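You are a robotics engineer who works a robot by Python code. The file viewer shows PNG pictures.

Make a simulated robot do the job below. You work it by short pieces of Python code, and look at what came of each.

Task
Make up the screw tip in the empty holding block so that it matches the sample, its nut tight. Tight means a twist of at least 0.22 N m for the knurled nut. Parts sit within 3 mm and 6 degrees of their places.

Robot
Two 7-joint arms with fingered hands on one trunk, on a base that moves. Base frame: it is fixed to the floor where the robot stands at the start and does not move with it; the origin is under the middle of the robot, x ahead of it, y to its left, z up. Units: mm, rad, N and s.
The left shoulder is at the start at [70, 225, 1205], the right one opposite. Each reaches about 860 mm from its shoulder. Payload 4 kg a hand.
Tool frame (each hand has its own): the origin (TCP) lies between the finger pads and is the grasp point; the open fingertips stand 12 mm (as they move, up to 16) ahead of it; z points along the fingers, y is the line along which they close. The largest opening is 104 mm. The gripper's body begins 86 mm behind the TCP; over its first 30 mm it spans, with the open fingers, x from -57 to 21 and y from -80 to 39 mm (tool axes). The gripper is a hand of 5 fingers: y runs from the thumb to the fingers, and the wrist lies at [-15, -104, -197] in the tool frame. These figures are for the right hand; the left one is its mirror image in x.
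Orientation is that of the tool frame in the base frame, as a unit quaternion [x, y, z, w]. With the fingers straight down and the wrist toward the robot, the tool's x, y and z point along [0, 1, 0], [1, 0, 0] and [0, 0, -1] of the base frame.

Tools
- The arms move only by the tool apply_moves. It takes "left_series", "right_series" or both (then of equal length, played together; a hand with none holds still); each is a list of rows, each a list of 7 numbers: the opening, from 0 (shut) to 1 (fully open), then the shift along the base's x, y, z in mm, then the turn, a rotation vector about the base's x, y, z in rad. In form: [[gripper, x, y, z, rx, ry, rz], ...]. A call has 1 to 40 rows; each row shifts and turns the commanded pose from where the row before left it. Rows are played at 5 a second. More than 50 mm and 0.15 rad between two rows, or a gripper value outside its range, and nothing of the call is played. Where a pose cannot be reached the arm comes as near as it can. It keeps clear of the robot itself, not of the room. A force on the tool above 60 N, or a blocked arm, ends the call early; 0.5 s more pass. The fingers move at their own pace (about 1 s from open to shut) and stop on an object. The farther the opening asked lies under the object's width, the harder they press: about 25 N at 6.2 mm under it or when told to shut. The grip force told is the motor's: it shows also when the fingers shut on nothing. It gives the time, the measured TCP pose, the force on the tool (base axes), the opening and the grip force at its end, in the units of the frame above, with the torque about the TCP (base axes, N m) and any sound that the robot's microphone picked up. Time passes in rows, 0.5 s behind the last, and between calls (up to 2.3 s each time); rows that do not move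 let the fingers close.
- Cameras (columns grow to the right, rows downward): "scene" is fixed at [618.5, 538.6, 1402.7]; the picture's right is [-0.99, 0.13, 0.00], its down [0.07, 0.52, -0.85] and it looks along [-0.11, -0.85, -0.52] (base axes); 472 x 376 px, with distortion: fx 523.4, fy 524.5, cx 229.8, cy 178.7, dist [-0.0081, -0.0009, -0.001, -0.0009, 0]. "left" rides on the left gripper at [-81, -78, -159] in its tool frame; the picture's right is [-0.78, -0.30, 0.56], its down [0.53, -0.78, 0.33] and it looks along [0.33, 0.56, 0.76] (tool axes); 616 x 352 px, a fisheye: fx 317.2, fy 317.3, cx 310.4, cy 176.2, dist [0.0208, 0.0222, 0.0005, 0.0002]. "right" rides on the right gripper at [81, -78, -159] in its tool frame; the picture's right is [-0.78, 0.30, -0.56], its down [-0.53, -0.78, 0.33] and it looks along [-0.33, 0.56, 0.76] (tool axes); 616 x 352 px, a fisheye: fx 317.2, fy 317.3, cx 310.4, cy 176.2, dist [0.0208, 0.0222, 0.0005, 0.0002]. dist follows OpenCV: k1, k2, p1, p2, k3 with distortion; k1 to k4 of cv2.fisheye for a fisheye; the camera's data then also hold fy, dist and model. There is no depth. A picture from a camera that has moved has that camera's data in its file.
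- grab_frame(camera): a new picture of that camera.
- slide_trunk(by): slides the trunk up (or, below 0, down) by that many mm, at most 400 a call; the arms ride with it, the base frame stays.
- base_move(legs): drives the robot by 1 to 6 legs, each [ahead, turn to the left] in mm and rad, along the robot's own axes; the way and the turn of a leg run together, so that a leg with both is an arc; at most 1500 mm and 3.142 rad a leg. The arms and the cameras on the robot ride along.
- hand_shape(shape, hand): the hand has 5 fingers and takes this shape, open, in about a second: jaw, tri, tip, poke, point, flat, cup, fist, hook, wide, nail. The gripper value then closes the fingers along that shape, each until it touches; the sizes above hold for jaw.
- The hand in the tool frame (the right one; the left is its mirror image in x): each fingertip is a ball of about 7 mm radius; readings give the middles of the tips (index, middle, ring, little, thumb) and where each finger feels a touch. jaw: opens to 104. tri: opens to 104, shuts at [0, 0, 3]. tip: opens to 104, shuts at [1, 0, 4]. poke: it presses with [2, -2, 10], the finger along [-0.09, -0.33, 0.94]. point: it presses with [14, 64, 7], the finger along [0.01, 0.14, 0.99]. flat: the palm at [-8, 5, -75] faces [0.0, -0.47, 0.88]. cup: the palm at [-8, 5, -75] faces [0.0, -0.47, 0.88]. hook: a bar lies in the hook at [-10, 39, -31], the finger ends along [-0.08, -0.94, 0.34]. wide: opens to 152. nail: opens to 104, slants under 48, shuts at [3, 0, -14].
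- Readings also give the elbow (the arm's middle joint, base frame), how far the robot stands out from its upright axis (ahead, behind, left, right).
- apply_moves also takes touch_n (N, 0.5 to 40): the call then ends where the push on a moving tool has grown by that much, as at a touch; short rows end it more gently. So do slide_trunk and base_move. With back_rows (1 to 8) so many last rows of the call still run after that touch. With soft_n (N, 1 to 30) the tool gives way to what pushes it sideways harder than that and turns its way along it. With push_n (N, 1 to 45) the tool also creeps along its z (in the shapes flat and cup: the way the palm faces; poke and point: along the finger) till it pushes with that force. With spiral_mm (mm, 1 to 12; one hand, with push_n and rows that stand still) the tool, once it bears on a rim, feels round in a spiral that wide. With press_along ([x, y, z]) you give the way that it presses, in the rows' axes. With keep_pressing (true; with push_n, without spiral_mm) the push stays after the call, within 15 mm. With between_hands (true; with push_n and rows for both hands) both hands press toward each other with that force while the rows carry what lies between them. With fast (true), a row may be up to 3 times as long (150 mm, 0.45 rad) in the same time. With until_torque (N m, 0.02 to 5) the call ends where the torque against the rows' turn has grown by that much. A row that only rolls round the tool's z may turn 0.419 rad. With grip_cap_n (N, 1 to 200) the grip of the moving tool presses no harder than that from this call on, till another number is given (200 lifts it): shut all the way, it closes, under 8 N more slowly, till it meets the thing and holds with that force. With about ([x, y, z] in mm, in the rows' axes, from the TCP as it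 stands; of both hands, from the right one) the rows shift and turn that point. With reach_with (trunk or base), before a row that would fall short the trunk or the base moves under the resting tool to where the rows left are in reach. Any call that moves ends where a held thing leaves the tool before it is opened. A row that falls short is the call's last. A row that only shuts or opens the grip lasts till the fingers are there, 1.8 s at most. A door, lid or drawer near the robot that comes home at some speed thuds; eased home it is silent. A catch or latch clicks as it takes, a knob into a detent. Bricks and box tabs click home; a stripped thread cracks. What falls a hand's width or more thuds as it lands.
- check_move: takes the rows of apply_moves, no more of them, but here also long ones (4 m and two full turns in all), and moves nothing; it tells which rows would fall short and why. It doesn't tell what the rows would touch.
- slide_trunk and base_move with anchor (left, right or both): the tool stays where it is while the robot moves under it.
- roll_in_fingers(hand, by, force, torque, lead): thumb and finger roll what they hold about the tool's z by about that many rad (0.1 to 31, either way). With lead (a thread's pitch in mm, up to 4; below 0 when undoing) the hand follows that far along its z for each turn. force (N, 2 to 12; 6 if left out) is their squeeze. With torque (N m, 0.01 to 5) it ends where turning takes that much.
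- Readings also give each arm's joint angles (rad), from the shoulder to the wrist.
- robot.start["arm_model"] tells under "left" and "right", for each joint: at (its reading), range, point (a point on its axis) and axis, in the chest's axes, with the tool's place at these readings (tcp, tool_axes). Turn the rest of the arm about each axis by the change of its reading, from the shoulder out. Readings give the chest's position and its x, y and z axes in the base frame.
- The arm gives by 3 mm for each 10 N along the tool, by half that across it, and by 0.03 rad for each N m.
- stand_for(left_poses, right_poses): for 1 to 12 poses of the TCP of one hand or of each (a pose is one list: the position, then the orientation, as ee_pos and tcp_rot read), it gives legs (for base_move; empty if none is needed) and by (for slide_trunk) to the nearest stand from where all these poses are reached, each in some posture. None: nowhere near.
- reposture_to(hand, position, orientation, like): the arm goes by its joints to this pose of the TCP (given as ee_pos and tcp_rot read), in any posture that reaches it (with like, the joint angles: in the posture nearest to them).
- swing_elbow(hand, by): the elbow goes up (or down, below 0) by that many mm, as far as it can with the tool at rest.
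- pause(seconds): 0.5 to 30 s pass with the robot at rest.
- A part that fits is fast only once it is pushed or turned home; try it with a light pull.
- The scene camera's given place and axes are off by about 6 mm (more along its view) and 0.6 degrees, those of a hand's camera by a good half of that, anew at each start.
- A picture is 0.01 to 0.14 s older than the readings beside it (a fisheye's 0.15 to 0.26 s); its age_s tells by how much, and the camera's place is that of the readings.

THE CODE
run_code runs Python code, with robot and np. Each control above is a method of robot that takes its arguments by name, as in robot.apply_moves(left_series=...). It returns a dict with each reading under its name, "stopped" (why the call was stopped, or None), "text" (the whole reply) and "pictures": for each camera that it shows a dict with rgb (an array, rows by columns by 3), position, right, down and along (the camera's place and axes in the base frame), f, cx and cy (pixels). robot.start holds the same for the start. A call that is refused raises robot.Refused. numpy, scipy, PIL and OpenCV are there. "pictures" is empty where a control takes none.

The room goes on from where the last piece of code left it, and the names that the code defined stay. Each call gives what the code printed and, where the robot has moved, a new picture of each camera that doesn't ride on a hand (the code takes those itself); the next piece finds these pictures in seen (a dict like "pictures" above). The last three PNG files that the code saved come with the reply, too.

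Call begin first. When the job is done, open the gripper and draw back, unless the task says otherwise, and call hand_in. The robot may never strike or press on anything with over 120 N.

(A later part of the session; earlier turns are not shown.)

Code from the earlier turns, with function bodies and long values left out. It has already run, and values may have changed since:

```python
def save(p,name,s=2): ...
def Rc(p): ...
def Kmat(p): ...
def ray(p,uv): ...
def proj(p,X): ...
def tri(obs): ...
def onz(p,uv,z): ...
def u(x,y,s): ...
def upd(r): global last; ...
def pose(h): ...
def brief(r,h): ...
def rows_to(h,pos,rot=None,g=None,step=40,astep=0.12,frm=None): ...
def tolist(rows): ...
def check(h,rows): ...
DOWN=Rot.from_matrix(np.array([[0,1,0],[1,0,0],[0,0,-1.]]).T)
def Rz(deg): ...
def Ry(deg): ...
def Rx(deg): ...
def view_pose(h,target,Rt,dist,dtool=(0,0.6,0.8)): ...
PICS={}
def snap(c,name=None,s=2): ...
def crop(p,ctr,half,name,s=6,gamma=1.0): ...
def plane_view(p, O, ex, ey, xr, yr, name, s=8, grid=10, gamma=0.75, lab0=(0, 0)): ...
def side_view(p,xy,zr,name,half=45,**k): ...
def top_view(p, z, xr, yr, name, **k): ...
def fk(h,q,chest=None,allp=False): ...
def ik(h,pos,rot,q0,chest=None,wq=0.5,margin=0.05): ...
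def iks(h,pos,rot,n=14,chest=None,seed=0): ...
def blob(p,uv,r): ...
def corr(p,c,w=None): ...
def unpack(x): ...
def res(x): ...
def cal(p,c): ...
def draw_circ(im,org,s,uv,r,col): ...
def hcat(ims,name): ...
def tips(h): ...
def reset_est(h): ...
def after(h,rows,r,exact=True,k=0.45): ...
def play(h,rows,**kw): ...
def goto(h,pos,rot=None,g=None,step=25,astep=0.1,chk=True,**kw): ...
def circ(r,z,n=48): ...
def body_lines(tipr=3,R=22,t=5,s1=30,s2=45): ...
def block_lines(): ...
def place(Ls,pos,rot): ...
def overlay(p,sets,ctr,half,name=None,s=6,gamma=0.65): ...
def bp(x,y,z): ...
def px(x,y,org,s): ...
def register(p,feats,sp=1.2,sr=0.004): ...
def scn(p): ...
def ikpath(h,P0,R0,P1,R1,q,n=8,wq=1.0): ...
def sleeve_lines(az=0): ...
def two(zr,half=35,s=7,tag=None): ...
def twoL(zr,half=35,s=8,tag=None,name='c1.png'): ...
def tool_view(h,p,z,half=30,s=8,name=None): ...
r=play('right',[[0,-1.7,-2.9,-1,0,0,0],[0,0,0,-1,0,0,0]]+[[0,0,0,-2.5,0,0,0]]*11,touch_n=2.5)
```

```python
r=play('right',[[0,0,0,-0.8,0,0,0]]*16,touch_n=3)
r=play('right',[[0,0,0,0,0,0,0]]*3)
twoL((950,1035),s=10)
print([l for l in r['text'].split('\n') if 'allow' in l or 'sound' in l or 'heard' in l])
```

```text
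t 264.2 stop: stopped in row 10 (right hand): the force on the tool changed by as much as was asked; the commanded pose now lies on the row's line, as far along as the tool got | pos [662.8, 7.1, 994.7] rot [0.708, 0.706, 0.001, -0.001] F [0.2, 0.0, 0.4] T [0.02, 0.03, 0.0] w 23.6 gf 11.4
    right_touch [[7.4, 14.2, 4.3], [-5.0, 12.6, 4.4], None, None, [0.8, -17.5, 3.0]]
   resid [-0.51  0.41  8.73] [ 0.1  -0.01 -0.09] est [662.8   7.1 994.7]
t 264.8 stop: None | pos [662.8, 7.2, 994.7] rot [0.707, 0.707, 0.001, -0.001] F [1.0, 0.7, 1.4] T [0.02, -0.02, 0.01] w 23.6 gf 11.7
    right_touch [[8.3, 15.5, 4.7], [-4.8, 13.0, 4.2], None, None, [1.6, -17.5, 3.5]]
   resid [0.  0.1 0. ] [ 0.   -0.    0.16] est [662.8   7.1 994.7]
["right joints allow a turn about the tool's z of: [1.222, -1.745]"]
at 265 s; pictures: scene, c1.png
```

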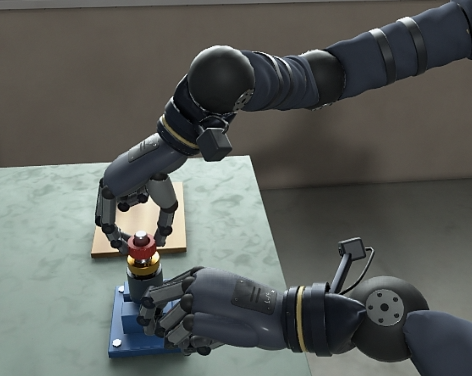

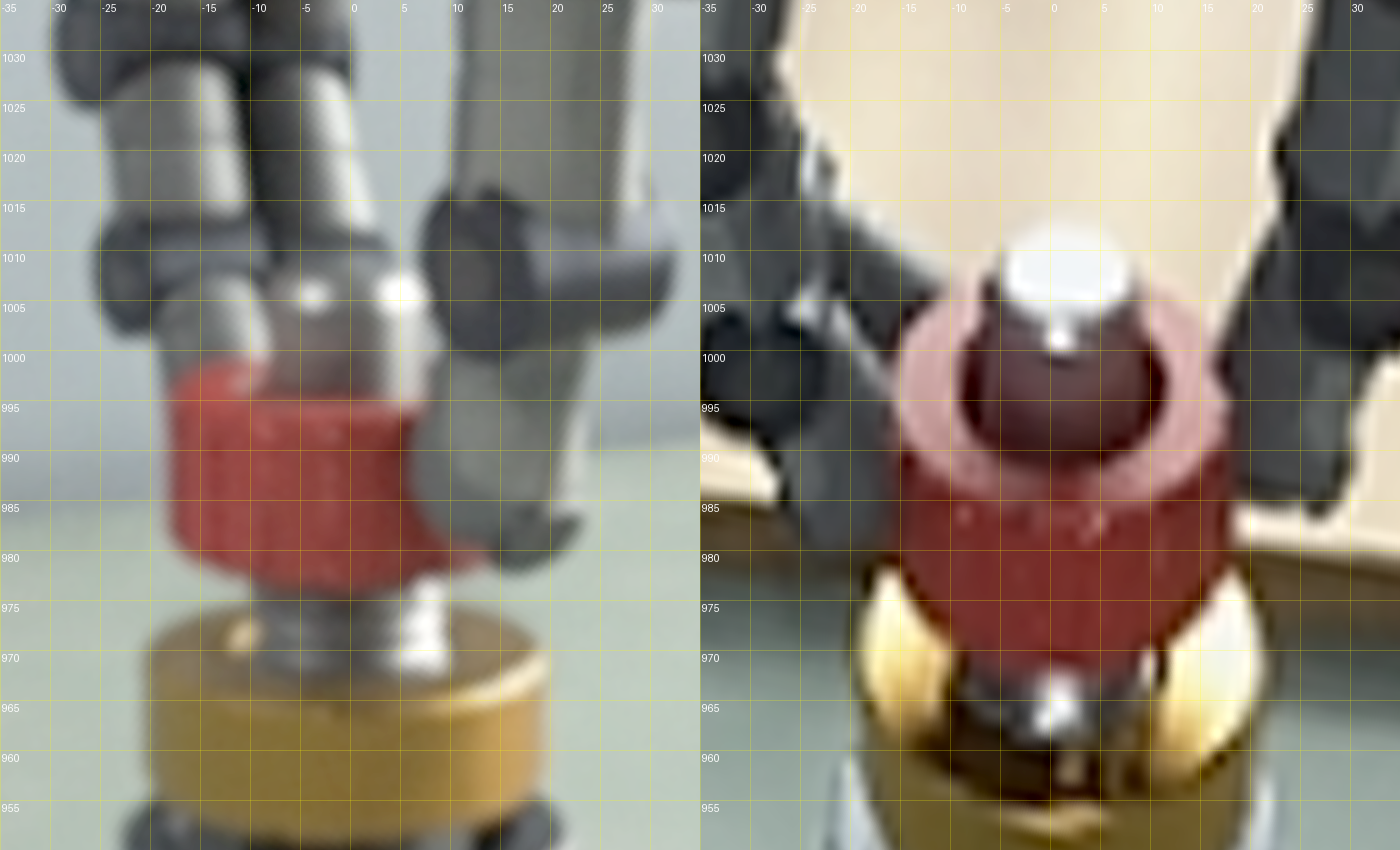

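```python
r=play('right',[[0,0,0,0,0,0,-0.1]]*10,about=[0.3,4.3,0],push_n=2.5,until_torque=0.15)
print(r['text'][-900:])
twoL((950,1035),s=10)
```

```text
t 267.2 stop: None | pos [659.9, 8.8, 993.5] rot [0.959, 0.282, 0.001, -0.001] F [0.2, 0.3, 0.8] T [-0.02, 0.0, 0.01] w 23.4 gf 11.6
    right_touch [[8.2, 14.2, 4.0], [-5.1, 13.2, 4.0], None, None, [0.7, -17.2, 2.9]]
   resid [-2.9  1.7 -1.2] [0.05 0.06 0.23] est [659.9   8.8 993.5]
.705, 0.815, -0.946, 1.916, 0.023, -0.635, 1.035]
left_elbow: [231.1, 454.4, 1032.1]
right_ee_pos: [659.9, 8.8, 993.5]
right_tcp_rot: [0.959, 0.282, 0.001, -0.001]
right_force: [0.2, 0.3, 0.8]
right_torque: [-0.02, 0.0, 0.01]
right_grip_width: 23.4
right_grasp_force: 11.6
right_shape: tri
right_fingertips: [[9.2, 19.9, 4.2], [-9.2, 15.0, 4.5], [-24.9, -4.5, -65.9], [-36.7, -6.3, -71.3], [0.2, -20.8, 3.3]]
right_touch: [[8.2, 14.2, 4.0], [-5.1, 13.2, 4.0], -, -, [0.7, -17.2, 2.9]]
right_joint angles: [1.293, -0.241, -0.955, 0.782, 0.211, -1.927, 1.644]
right_elbow: [377.7, -131.0, 1130.7]
right joints allow a turn about the tool's z of: [0.175, -2.793]
trunk travel left (down, up): [-699.0, 241.0]
robot x, y, heading: [-0.2, 0.4, 0.002]
stands out: [702.0, 270.0, 533.0, 308.0]
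chest position: [-0.5, 1.7, 1204.8]
chest axes: [[1.0, 0.0, 0.0001], [0.0, 1.0, -0.0005], [-0.0001, 0.0005, 1.0]]
at 267 s; pictures: scene, c1.png
```

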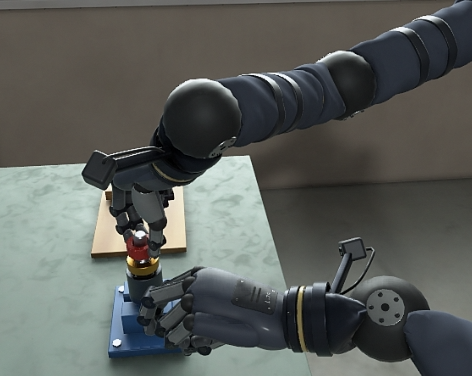

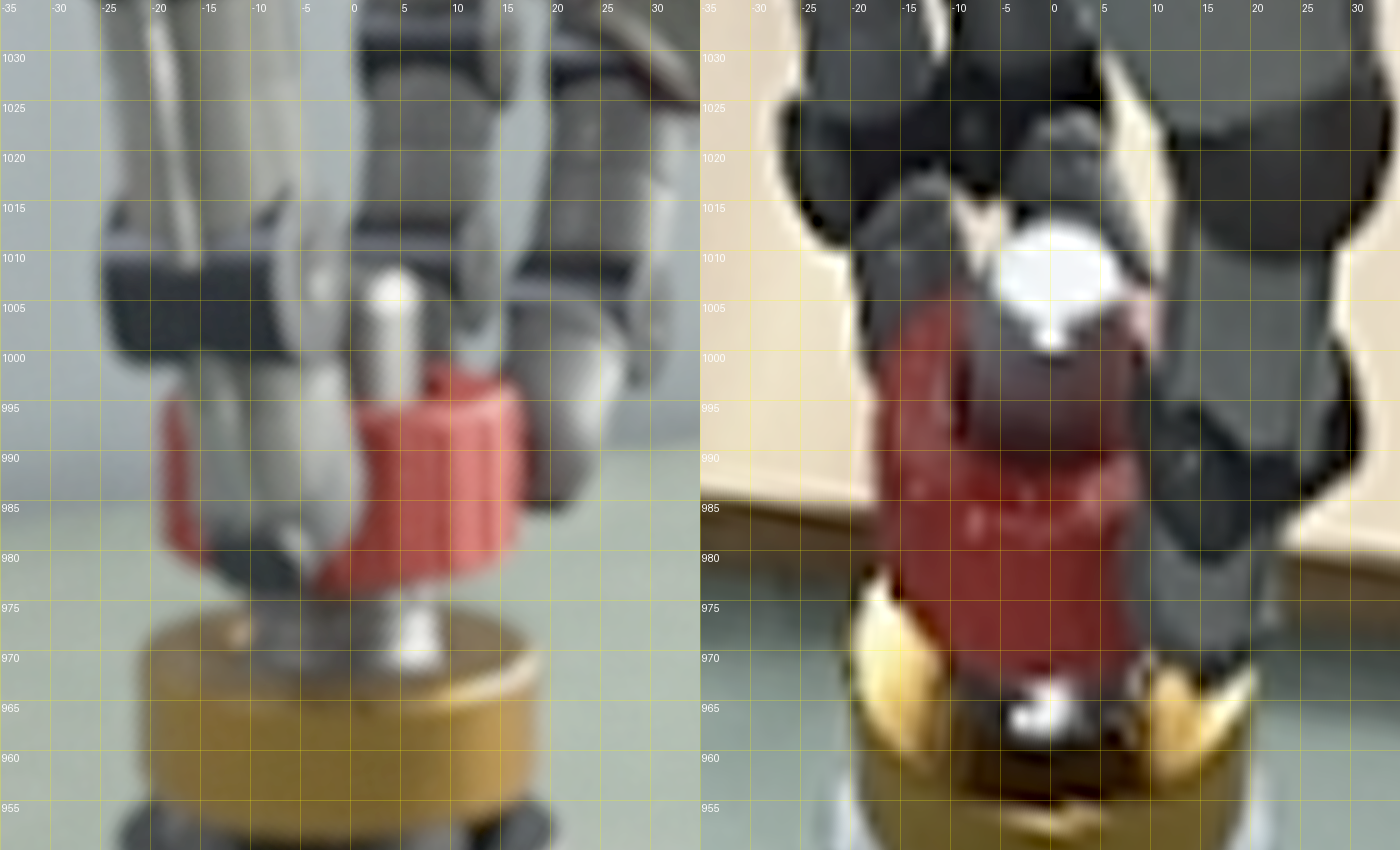

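```python
r=play('right',[[0.3,0,0,0,0,0,0],[0.42,0,0,0,0,0,0],[0.55,0,0,0,0,0,0],[0.55,0,0,0,0,0,0]])
r=play('right',[[0.55,0,0,6,0,0,0]]*6,touch_n=3)
goto('right',[663.5,11.2,1032],Rz(15)*DOWN,step=10)
twoL((950,1035),s=10,tag='40',name='c2.png')
r=upd(robot.hand_shape(shape='tip',hand='right'))
r=play('right',[[0.48,0,0,0,0,0,0]]*2); print(r['right_fingertips'])
goto('right',[663.5,11.2,992.5],Rz(15)*DOWN,step=4,touch_n=2.5)
pr=snap('right','R41',2)
tool_view('right',pr,-4,name='c1.png',s=10)
```

```text
t 269.6 stop: None | pos [659.5, 8.0, 993.8] rot [0.959, 0.282, 0.001, -0.001] F [-0.2, 0.2, 0.5] T [-0.02, 0.0, 0.0] w 55.9 gf 0.0
   resid [-0.4 -0.8  0.3] [0. 0. 0.] est [659.9   8.8 993.5]
t 271.4 stop: None | pos [661.0, 8.8, 1028.5] rot [0.959, 0.282, 0.001, 0.0] F [0.4, -0.5, -0.1] T [0.0, 0.01, -0.02] w 55.9 gf 0.0
   resid [ 1.1  0.  -1. ] [-0.11 -0.03 -0.  ] est [ 660.39    8.8  1029.05]
t 274.5 stop: None | pos [663.2, 10.0, 1032.3] rot [0.607, 0.795, 0.003, 0.001] F [-0.1, 0.1, -0.4] T [0.02, 0.03, 0.01] w 56.2 gf 0.1
   resid [-0.3 -1.2  0.3] [ 0.2  -0.3   0.27] est [ 663.36   10.66 1032.14]
t 277.2 stop: None | pos [663.1, 9.9, 1032.2] rot [0.608, 0.794, 0.003, 0.001] F [-0.2, 0.3, 1.0] T [-0.01, 0.05, 0.03] w 49.8 gf 0.0
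   resid [-0.26 -0.76  0.06] [ 0.11 -0.16 -0.01] est [ 663.36   10.66 1032.14]
[[-0.4, 31.0, 3.3], [-9.2, -3.4, -46.9], [-25.0, -6.8, -55.1], [-36.3, -7.8, -62.6], [-0.6, -32.9, 3.2]]
t 279.6 stop: None | pos [663.9, 12.5, 991.8] rot [0.608, 0.794, -0.001, 0.004] F [-0.5, 0.0, -0.1] T [-0.02, -0.03, 0.01] w 49.8 gf 0.1
   resid [ 0.4  1.3 -0.7] [-0.37 -0.29  0.11] est [663.68  11.79 992.18]
at 280 s; pictures: scene, c2.png, R41.png, c1.png
```

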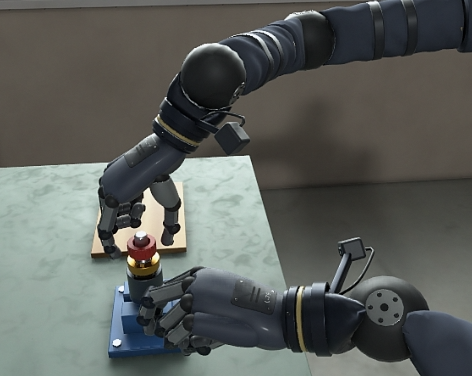

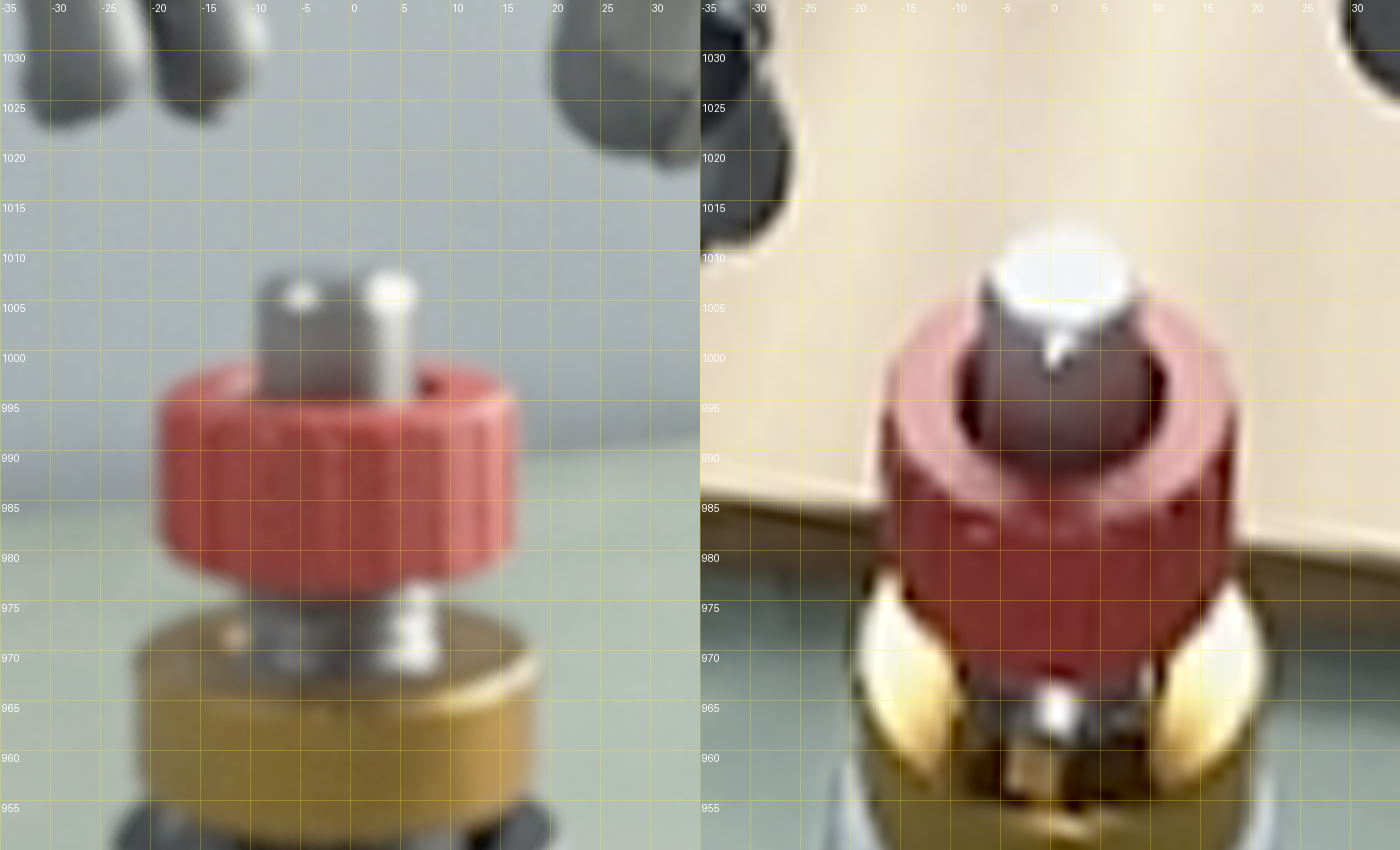

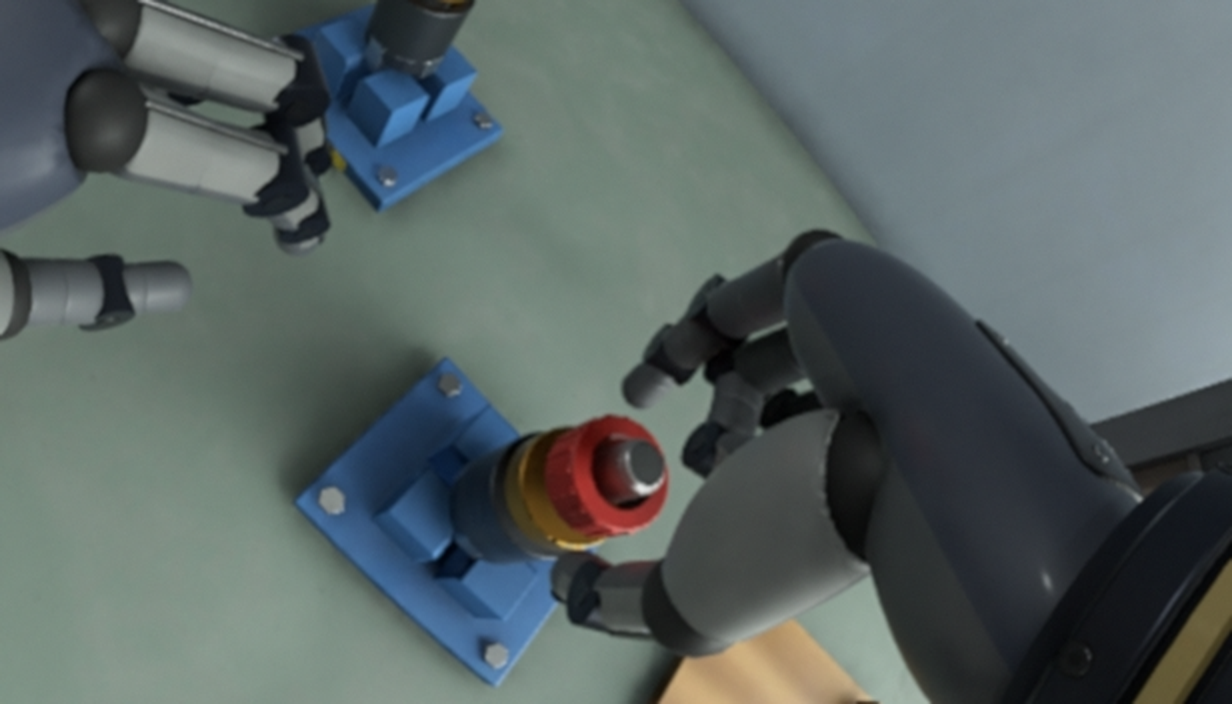

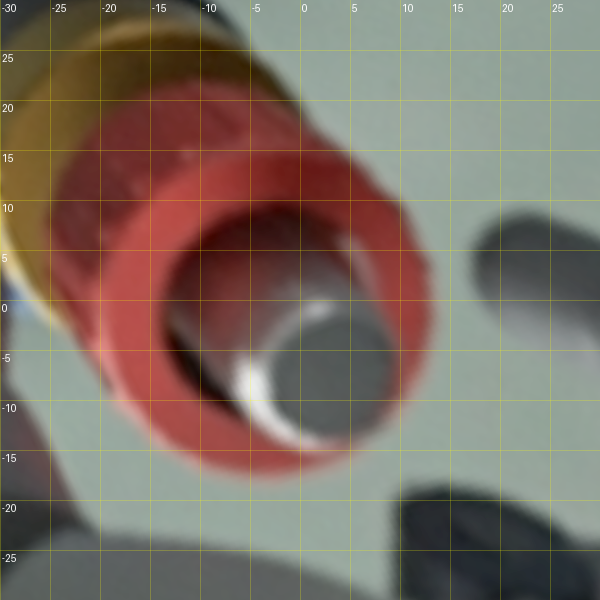

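```python
r=play('right',[[0.42,-1.4,-1.2,0,0,0,0],[0.42,0,0,0,0,0,0]])
r=upd(robot.roll_in_fingers(hand='right',by=6.28,force=6,torque=0.12,lead=2.5)); reset_est('right')
def extra(r): print('\n'.join(l for l in r['text'].split('\n') if not l.startswith(('left','chest','trunk','robot x','stands'))))
extra(r)
twoL((950,1035),s=10)
```

```text
t 280.5 stop: None | pos [662.6, 10.9, 991.1] rot [0.608, 0.794, -0.001, 0.004] F [0.2, 0.1, -0.7] T [0.0, -0.01, 0.0] w 43.6 gf 0.0
   resid [ 0.32  0.31 -1.08] [-0.2  -0.16  0.06] est [662.42  10.73 991.7 ]
time: 303.3
right_ee_pos: [662.3, 10.4, 989.2]
right_tcp_rot: [0.609, 0.793, -0.001, 0.004]
right_force: [0.4, 0.2, 0.6]
right_mean force: [0.3, 0.29, 0.1]
right_torque: [-0.03, 0.04, -0.01]
right_grip_width: 32.4
right_grasp_force: 0.0
right_shape: tip
right_fingertips: [[7.6, 24.4, 4.2], [-9.2, -2.8, -50.1], [-24.8, -6.9, -58.0], [-37.6, -6.8, -64.6], [-9.0, -24.8, 3.2]]
right_joint angles: [1.388, 0.239, -1.326, 1.312, 0.883, -1.258, 0.812]
right_elbow: [392.2, -284.6, 1145.1]
fingers rolled: 6.266
strokes: 10
at 304 s; pictures: scene, c1.png
```

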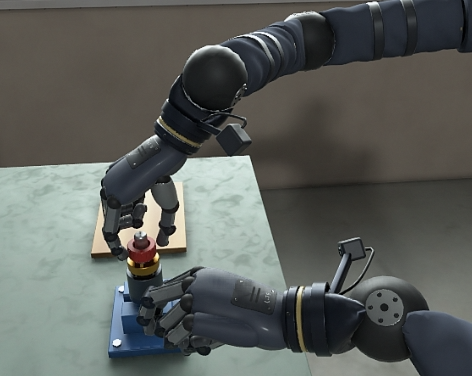

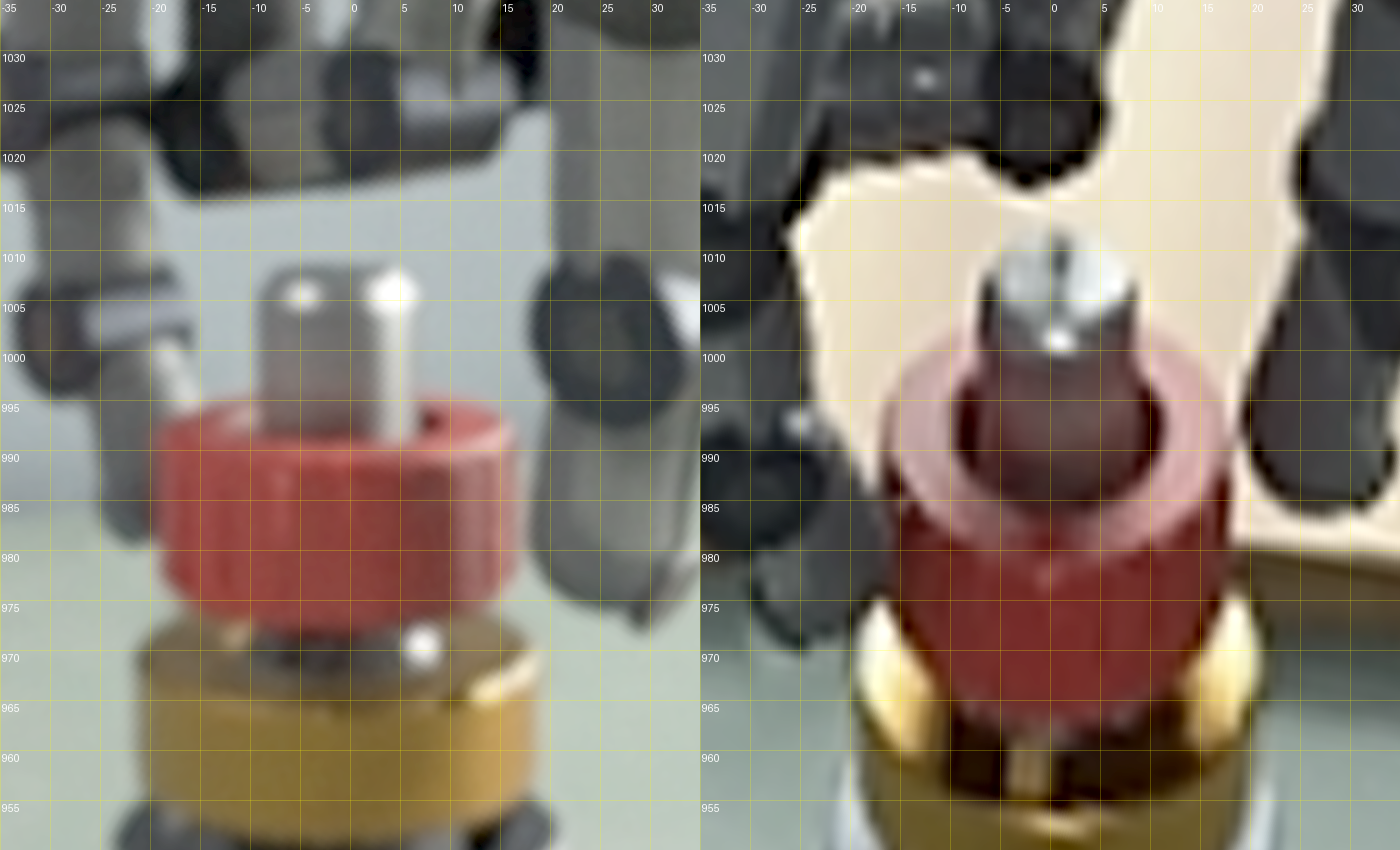

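```python
r=upd(robot.roll_in_fingers(hand='right',by=9.0,force=6,torque=0.12,lead=1.8)); reset_est('right')
extra(r)
twoL((950,1035),s=10)
```

```text
time: 331.9
right_ee_pos: [661.4, 10.3, 986.9]
right_tcp_rot: [0.609, 0.793, -0.001, 0.004]
right_force: [-0.8, 0.7, -1.2]
right_mean force: [0.28, 0.16, 0.16]
right_torque: [0.0, -0.01, 0.02]
right_grip_width: 33.2
right_grasp_force: 0.1
right_shape: tip
right_fingertips: [[7.6, 25.3, 4.0], [-8.9, -4.6, -50.4], [-24.8, -5.9, -57.4], [-37.6, -6.8, -64.6], [-9.5, -23.5, 3.5]]
right_joint angles: [1.384, 0.239, -1.326, 1.314, 0.881, -1.257, 0.812]
right_elbow: [389.7, -285.3, 1143.8]
fingers rolled: 8.988
strokes: 13
at 332 s; pictures: scene, c1.png
```

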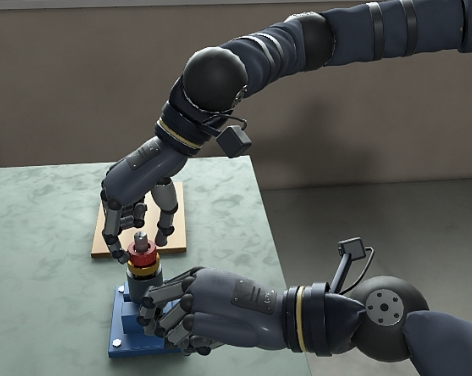

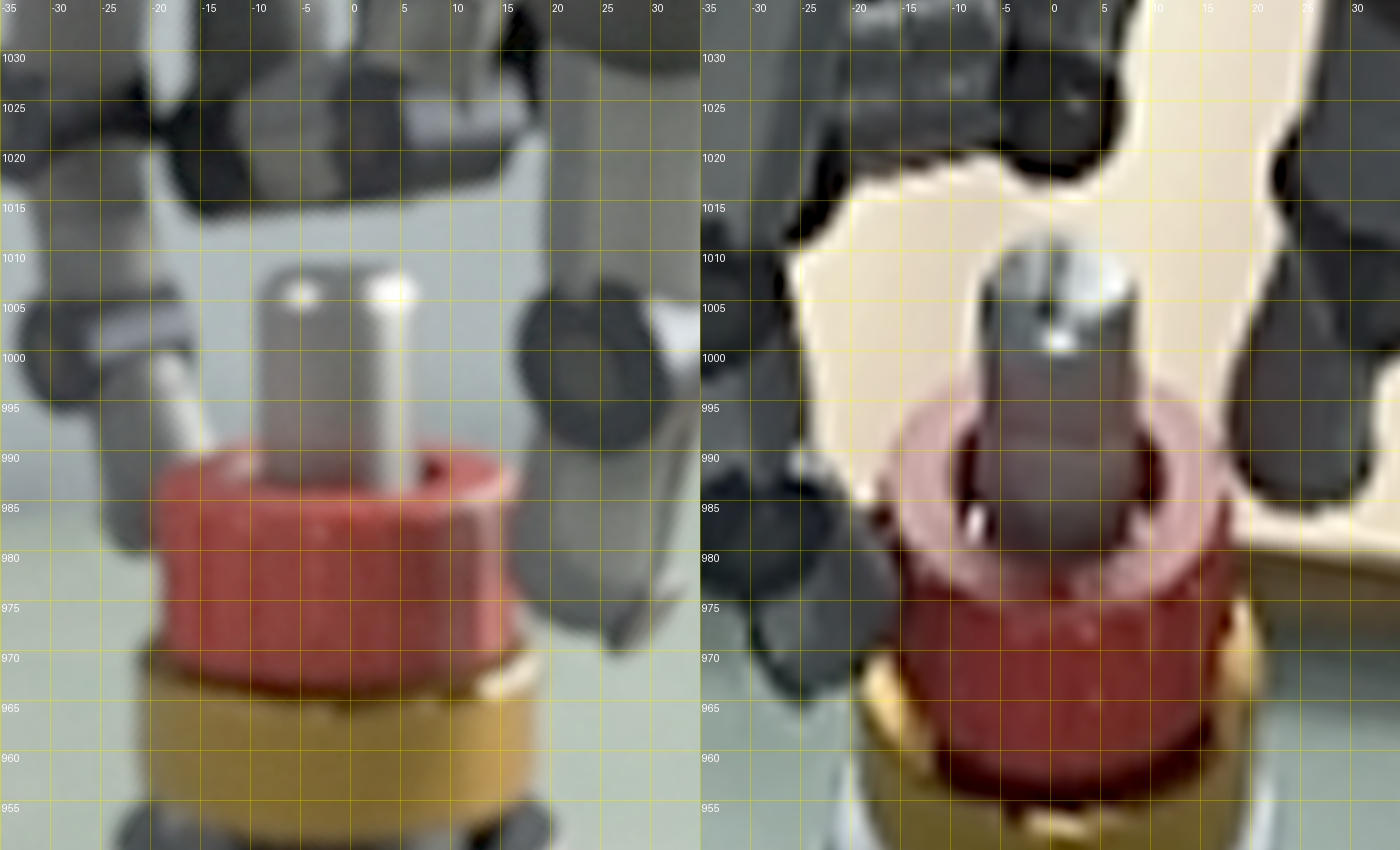

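```python
r=upd(robot.roll_in_fingers(hand='right',by=5.0,force=7,torque=0.12,lead=1.8)); reset_est('right')
extra(r)
twoL((950,1035),s=10)
```

```text
time: 342.7
right_ee_pos: [661.6, 10.7, 986.5]
right_tcp_rot: [0.608, 0.794, -0.001, 0.004]
right_force: [0.5, 0.2, -1.1]
right_mean force: [-0.14, 0.01, 0.23]
right_torque: [-0.03, 0.01, -0.01]
right_grip_width: 36.1
right_grasp_force: 0.0
right_shape: tip
right_fingertips: [[-2.0, 28.4, 4.9], [-8.2, -2.9, -50.9], [-24.6, -7.1, -59.7], [-36.3, -6.9, -65.0], [1.2, -24.7, 2.8]]
right_joint angles: [1.384, 0.239, -1.326, 1.312, 0.88, -1.255, 0.812]
right_elbow: [389.8, -284.9, 1143.8]
fingers rolled: 2.915
strokes: 4
stopped: the twist at the wrist rose to the torque asked for
at 343 s; pictures: scene, c1.png
```

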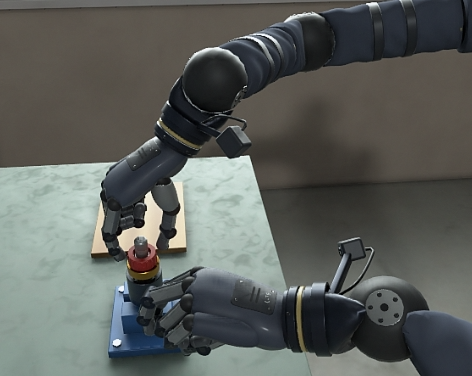

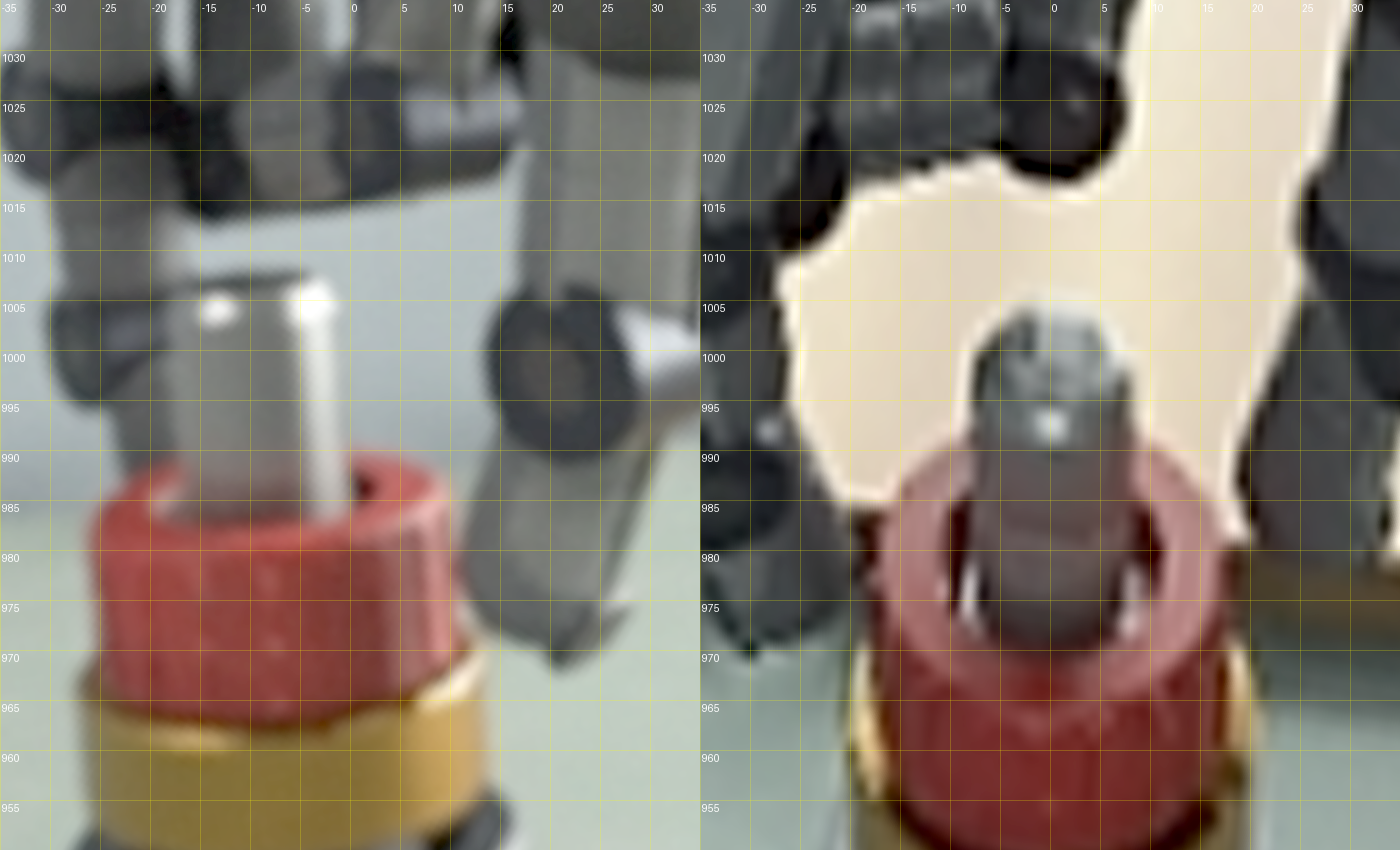

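```python
twoL((860,1030),s=6,half=45,tag='42')
pr=snap('right','R42',2)
```

```text
at 343 s; pictures: c1.png, R42.png
```

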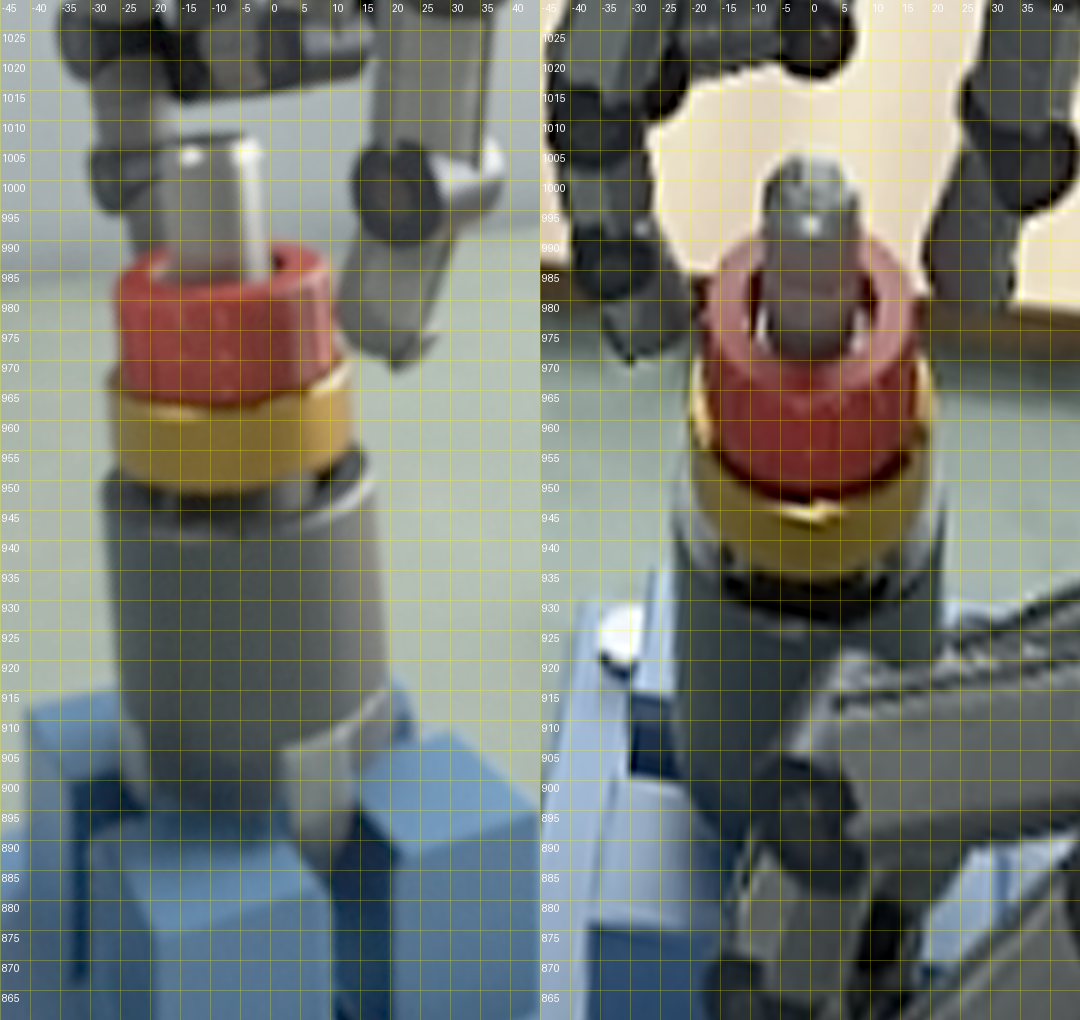

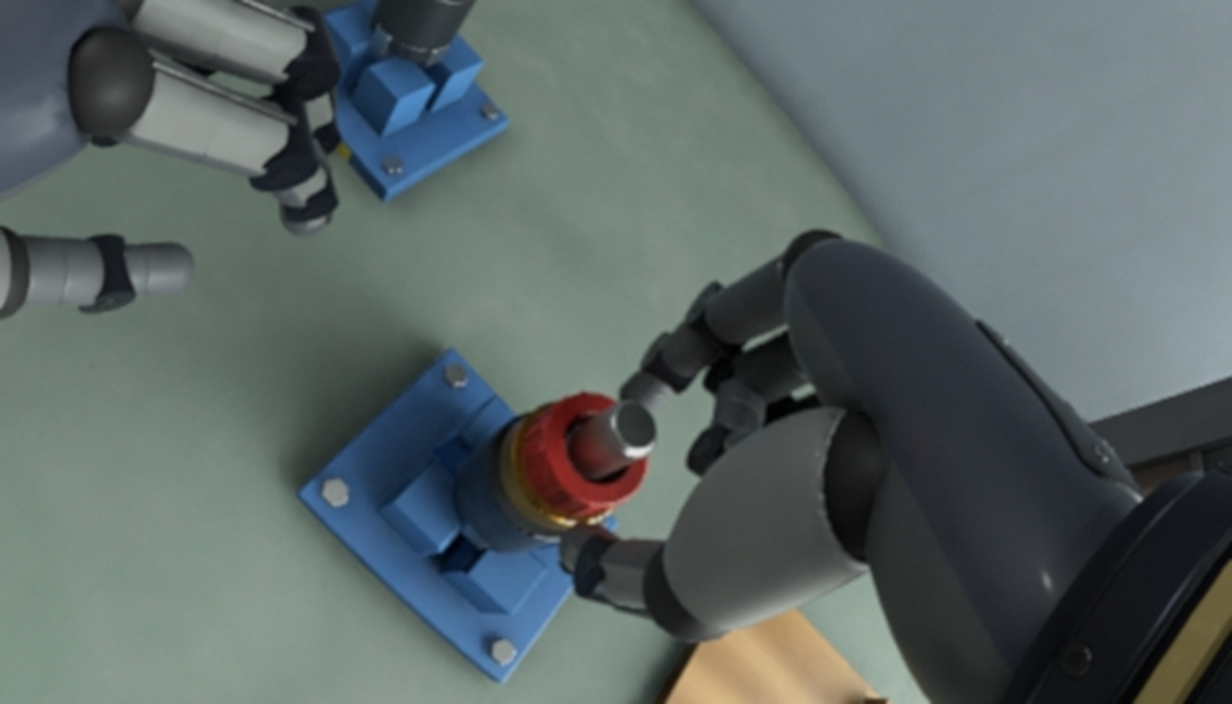

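```python
r=play('right',[[0.45,0,0,0,0,0,0],[0.56,0,0,0,0,0,0],[0.56,0,0,0,0,0,0]])
r=play('right',[[0.56,0,1,6,0,0,0]]*8,touch_n=2.5)
r=upd(robot.hand_shape(shape='tri',hand='right'))
RT=Rz(30)*DOWN
goto('right',[663.3,19,1030],RT,g=0.55,step=10)
goto('right',[663.3,19,984],RT,step=4,touch_n=2.5)
pr=snap('right','R43',0)
tool_view('right',pr,-2.5,name='c2.png',s=10)
twoL((900,1030),s=7,half=45)
```

```text
t 344.3 stop: None | pos [661.6, 10.3, 986.4] rot [0.608, 0.794, -0.001, 0.004] F [-0.9, 0.3, 0.4] T [0.05, 0.02, 0.0] w 56.5 gf 0.1
   resid [ 0.  -0.4 -0.1] [0. 0. 0.] est [661.6  10.7 986.5]
t 346.7 stop: None | pos [661.9, 19.3, 1033.3] rot [0.608, 0.794, -0.001, 0.004] F [-0.9, -0.4, 0.0] T [0.0, 0.03, 0.02] w 56.5 gf 0.0
   resid [ 0.3  0.6 -1.2] [0. 0. 0.] est [ 661.74   18.97 1033.96]
t 348.9 stop: None | pos [663.0, 19.4, 1030.9] rot [0.498, 0.867, -0.002, -0.001] F [0.9, 1.1, 0.4] T [0.03, 0.04, 0.01] w 59.5 gf 4.7
   resid [-0.3  0.4  0.9] [-0.14  0.21  0.25] est [ 663.16   19.18 1030.41]
t 351.7 stop: None | pos [662.1, 18.2, 983.5] rot [0.5, 0.866, -0.002, -0.002] F [0.0, 0.1, 0.1] T [0.0, -0.03, 0.0] w 56.7 gf 0.2
   resid [-1.2 -0.8 -0.5] [-0.08  0.31 -0.  ] est [662.76  18.64 983.78]
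at 352 s; pictures: scene, c2.png, c1.png
```

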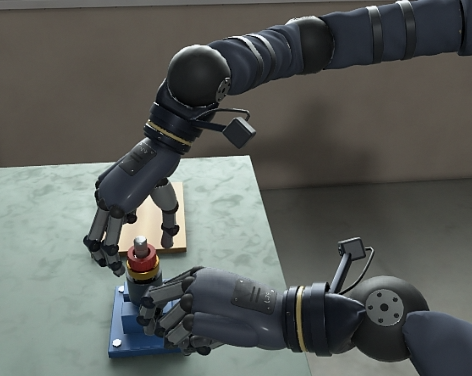

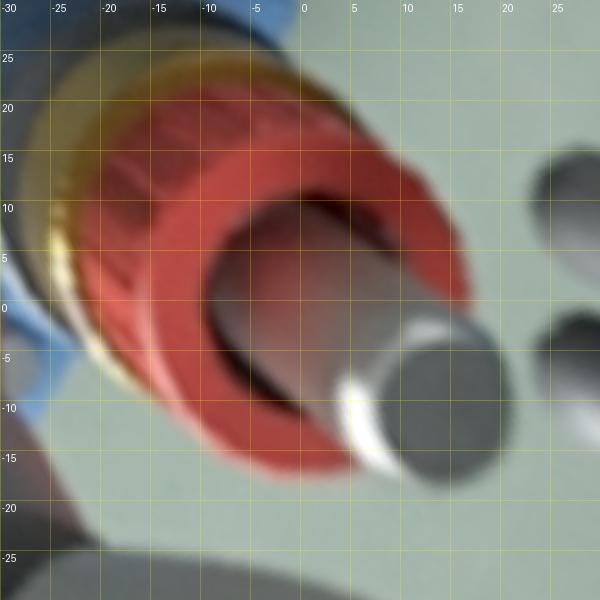

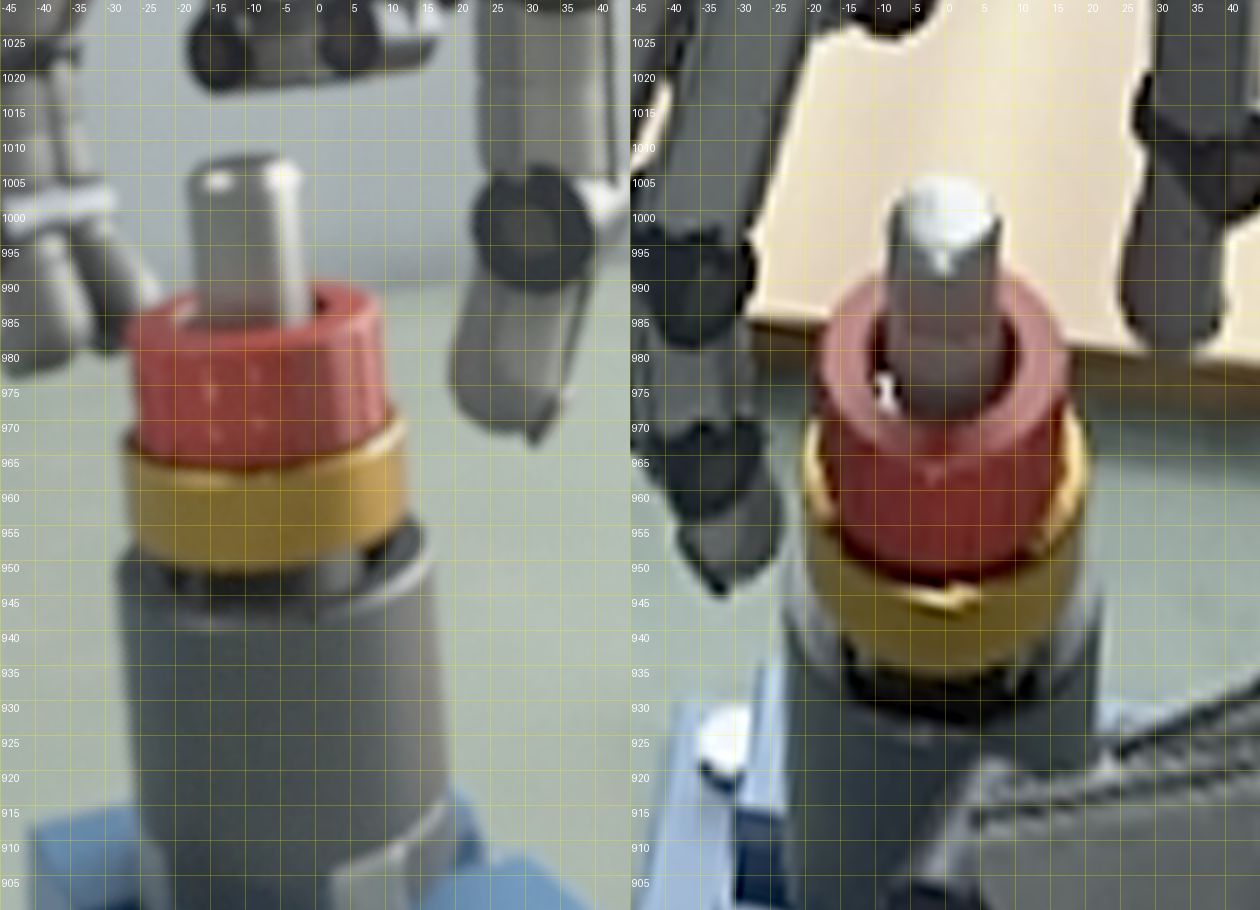

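```python
r=play('right',[[0.45,0.3,0.3,0,0,0,0],[0.42,0,0,0,0,0,0]])
r=play('right',[[0,0,0,0,0,0,0]]*3,grip_cap_n=9)
n=9
r=play('right',[[0,-0.5/n,-8.2/n,0,np.radians(3.0)/n,0,0]]*n+[[0,0,0,0,0,0,0]]*2,touch_n=6)
twoL((900,1030),s=7,half=45)
```

```text
t 352.7 stop: None | pos [664.0, 18.7, 984.2] rot [0.503, 0.864, 0.0, -0.004] F [0.0, 0.3, 0.0] T [0.0, 0.03, 0.0] w 43.7 gf 0.1
   resid [ 0.94 -0.24  0.42] [ 0.27  0.26 -0.41] est [663.48  18.83 983.97]
t 354.4 stop: None | pos [664.0, 18.9, 984.4] rot [0.503, 0.864, 0.0, -0.004] F [0.5, 0.6, 1.2] T [-0.01, 0.0, -0.06] w 25.8 gf 6.9
    right_touch [[6.3, 15.6, 4.3], [-5.8, 14.7, 4.4], None, None, [-0.5, -17.1, 2.8]]
   resid [0.52 0.07 0.43] [ 0.15  0.14 -0.23] est [663.48  18.83 983.97]
t 357.6 stop: None | pos [663.1, 8.9, 984.2] rot [0.505, 0.863, 0.025, -0.014] F [0.7, 1.2, 2.6] T [0.03, -0.12, 0.01] w 26.3 gf 9.3
    right_touch [[7.0, 16.6, 4.0], [-5.9, 15.0, 3.8], None, None, [-0.1, -16.6, 3.1]]
   resid [ 0.12 -1.73  0.23] [ 0.2  -0.29 -0.5 ] est [663.04   9.85 984.07]
at 358 s; pictures: scene, c1.png
```

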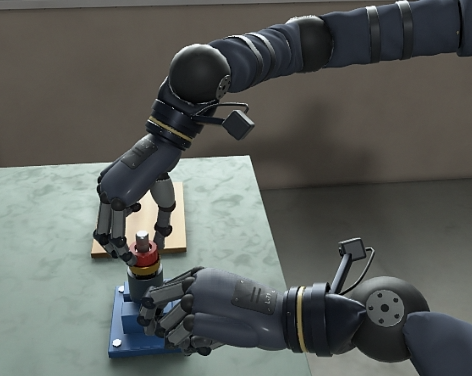

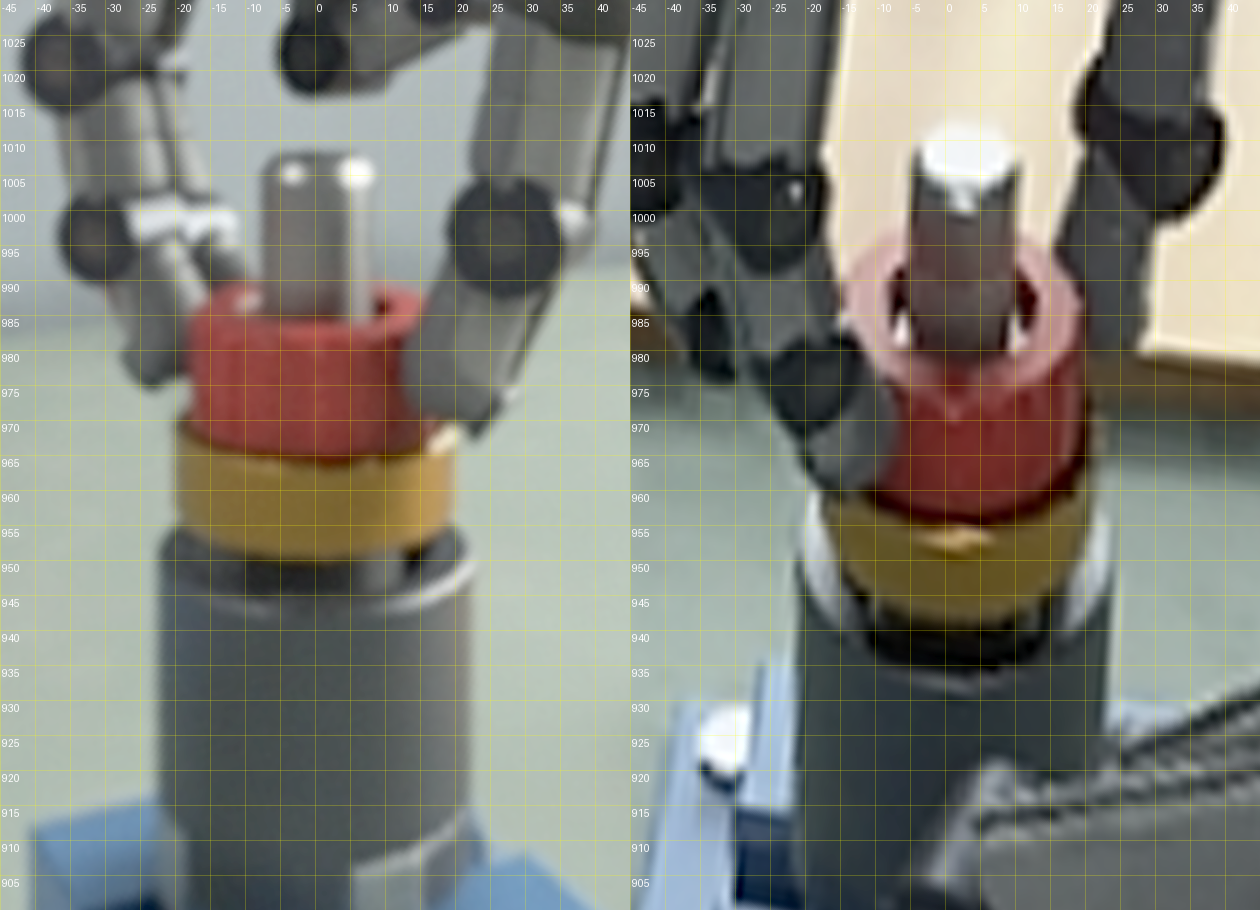

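```python
r=play('right',[[0.3,0,0,0,0,0,0],[0.38,0,0,0,0,0,0],[0.48,0,0,0,0,0,0],[0.48,0,0,0,0,0,0]])
RT=Rz(35)*DOWN
goto('right',[663.2,10.8,984],RT,step=4,astep=0.03,touch_n=2.5)
pr=snap('right','R44',0)
tool_view('right',pr,-2.5,name='c2.png',s=10)
twoL((900,1030),s=7,half=45)
```

```text
t 359.5 stop: None | pos [662.8, 9.4, 982.7] rot [0.505, 0.863, 0.024, -0.013] F [0.2, 0.1, -0.1] T [0.03, -0.05, -0.01] w 49.2 gf 0.0
   resid [-0.24 -0.45 -1.37] [-0.05 -0.2  -0.27] est [663.04   9.85 984.07]
t 360.6 stop: None | pos [663.3, 10.9, 982.6] rot [0.463, 0.887, 0.001, -0.003] F [0.6, -0.5, 0.2] T [0.01, 0.02, -0.02] w 49.3 gf 0.0
   resid [ 0.1  0.1 -1.4] [ 0.26  0.25 -0.13] est [663.25  10.84 983.37]
at 361 s; pictures: scene, c2.png, c1.png
```

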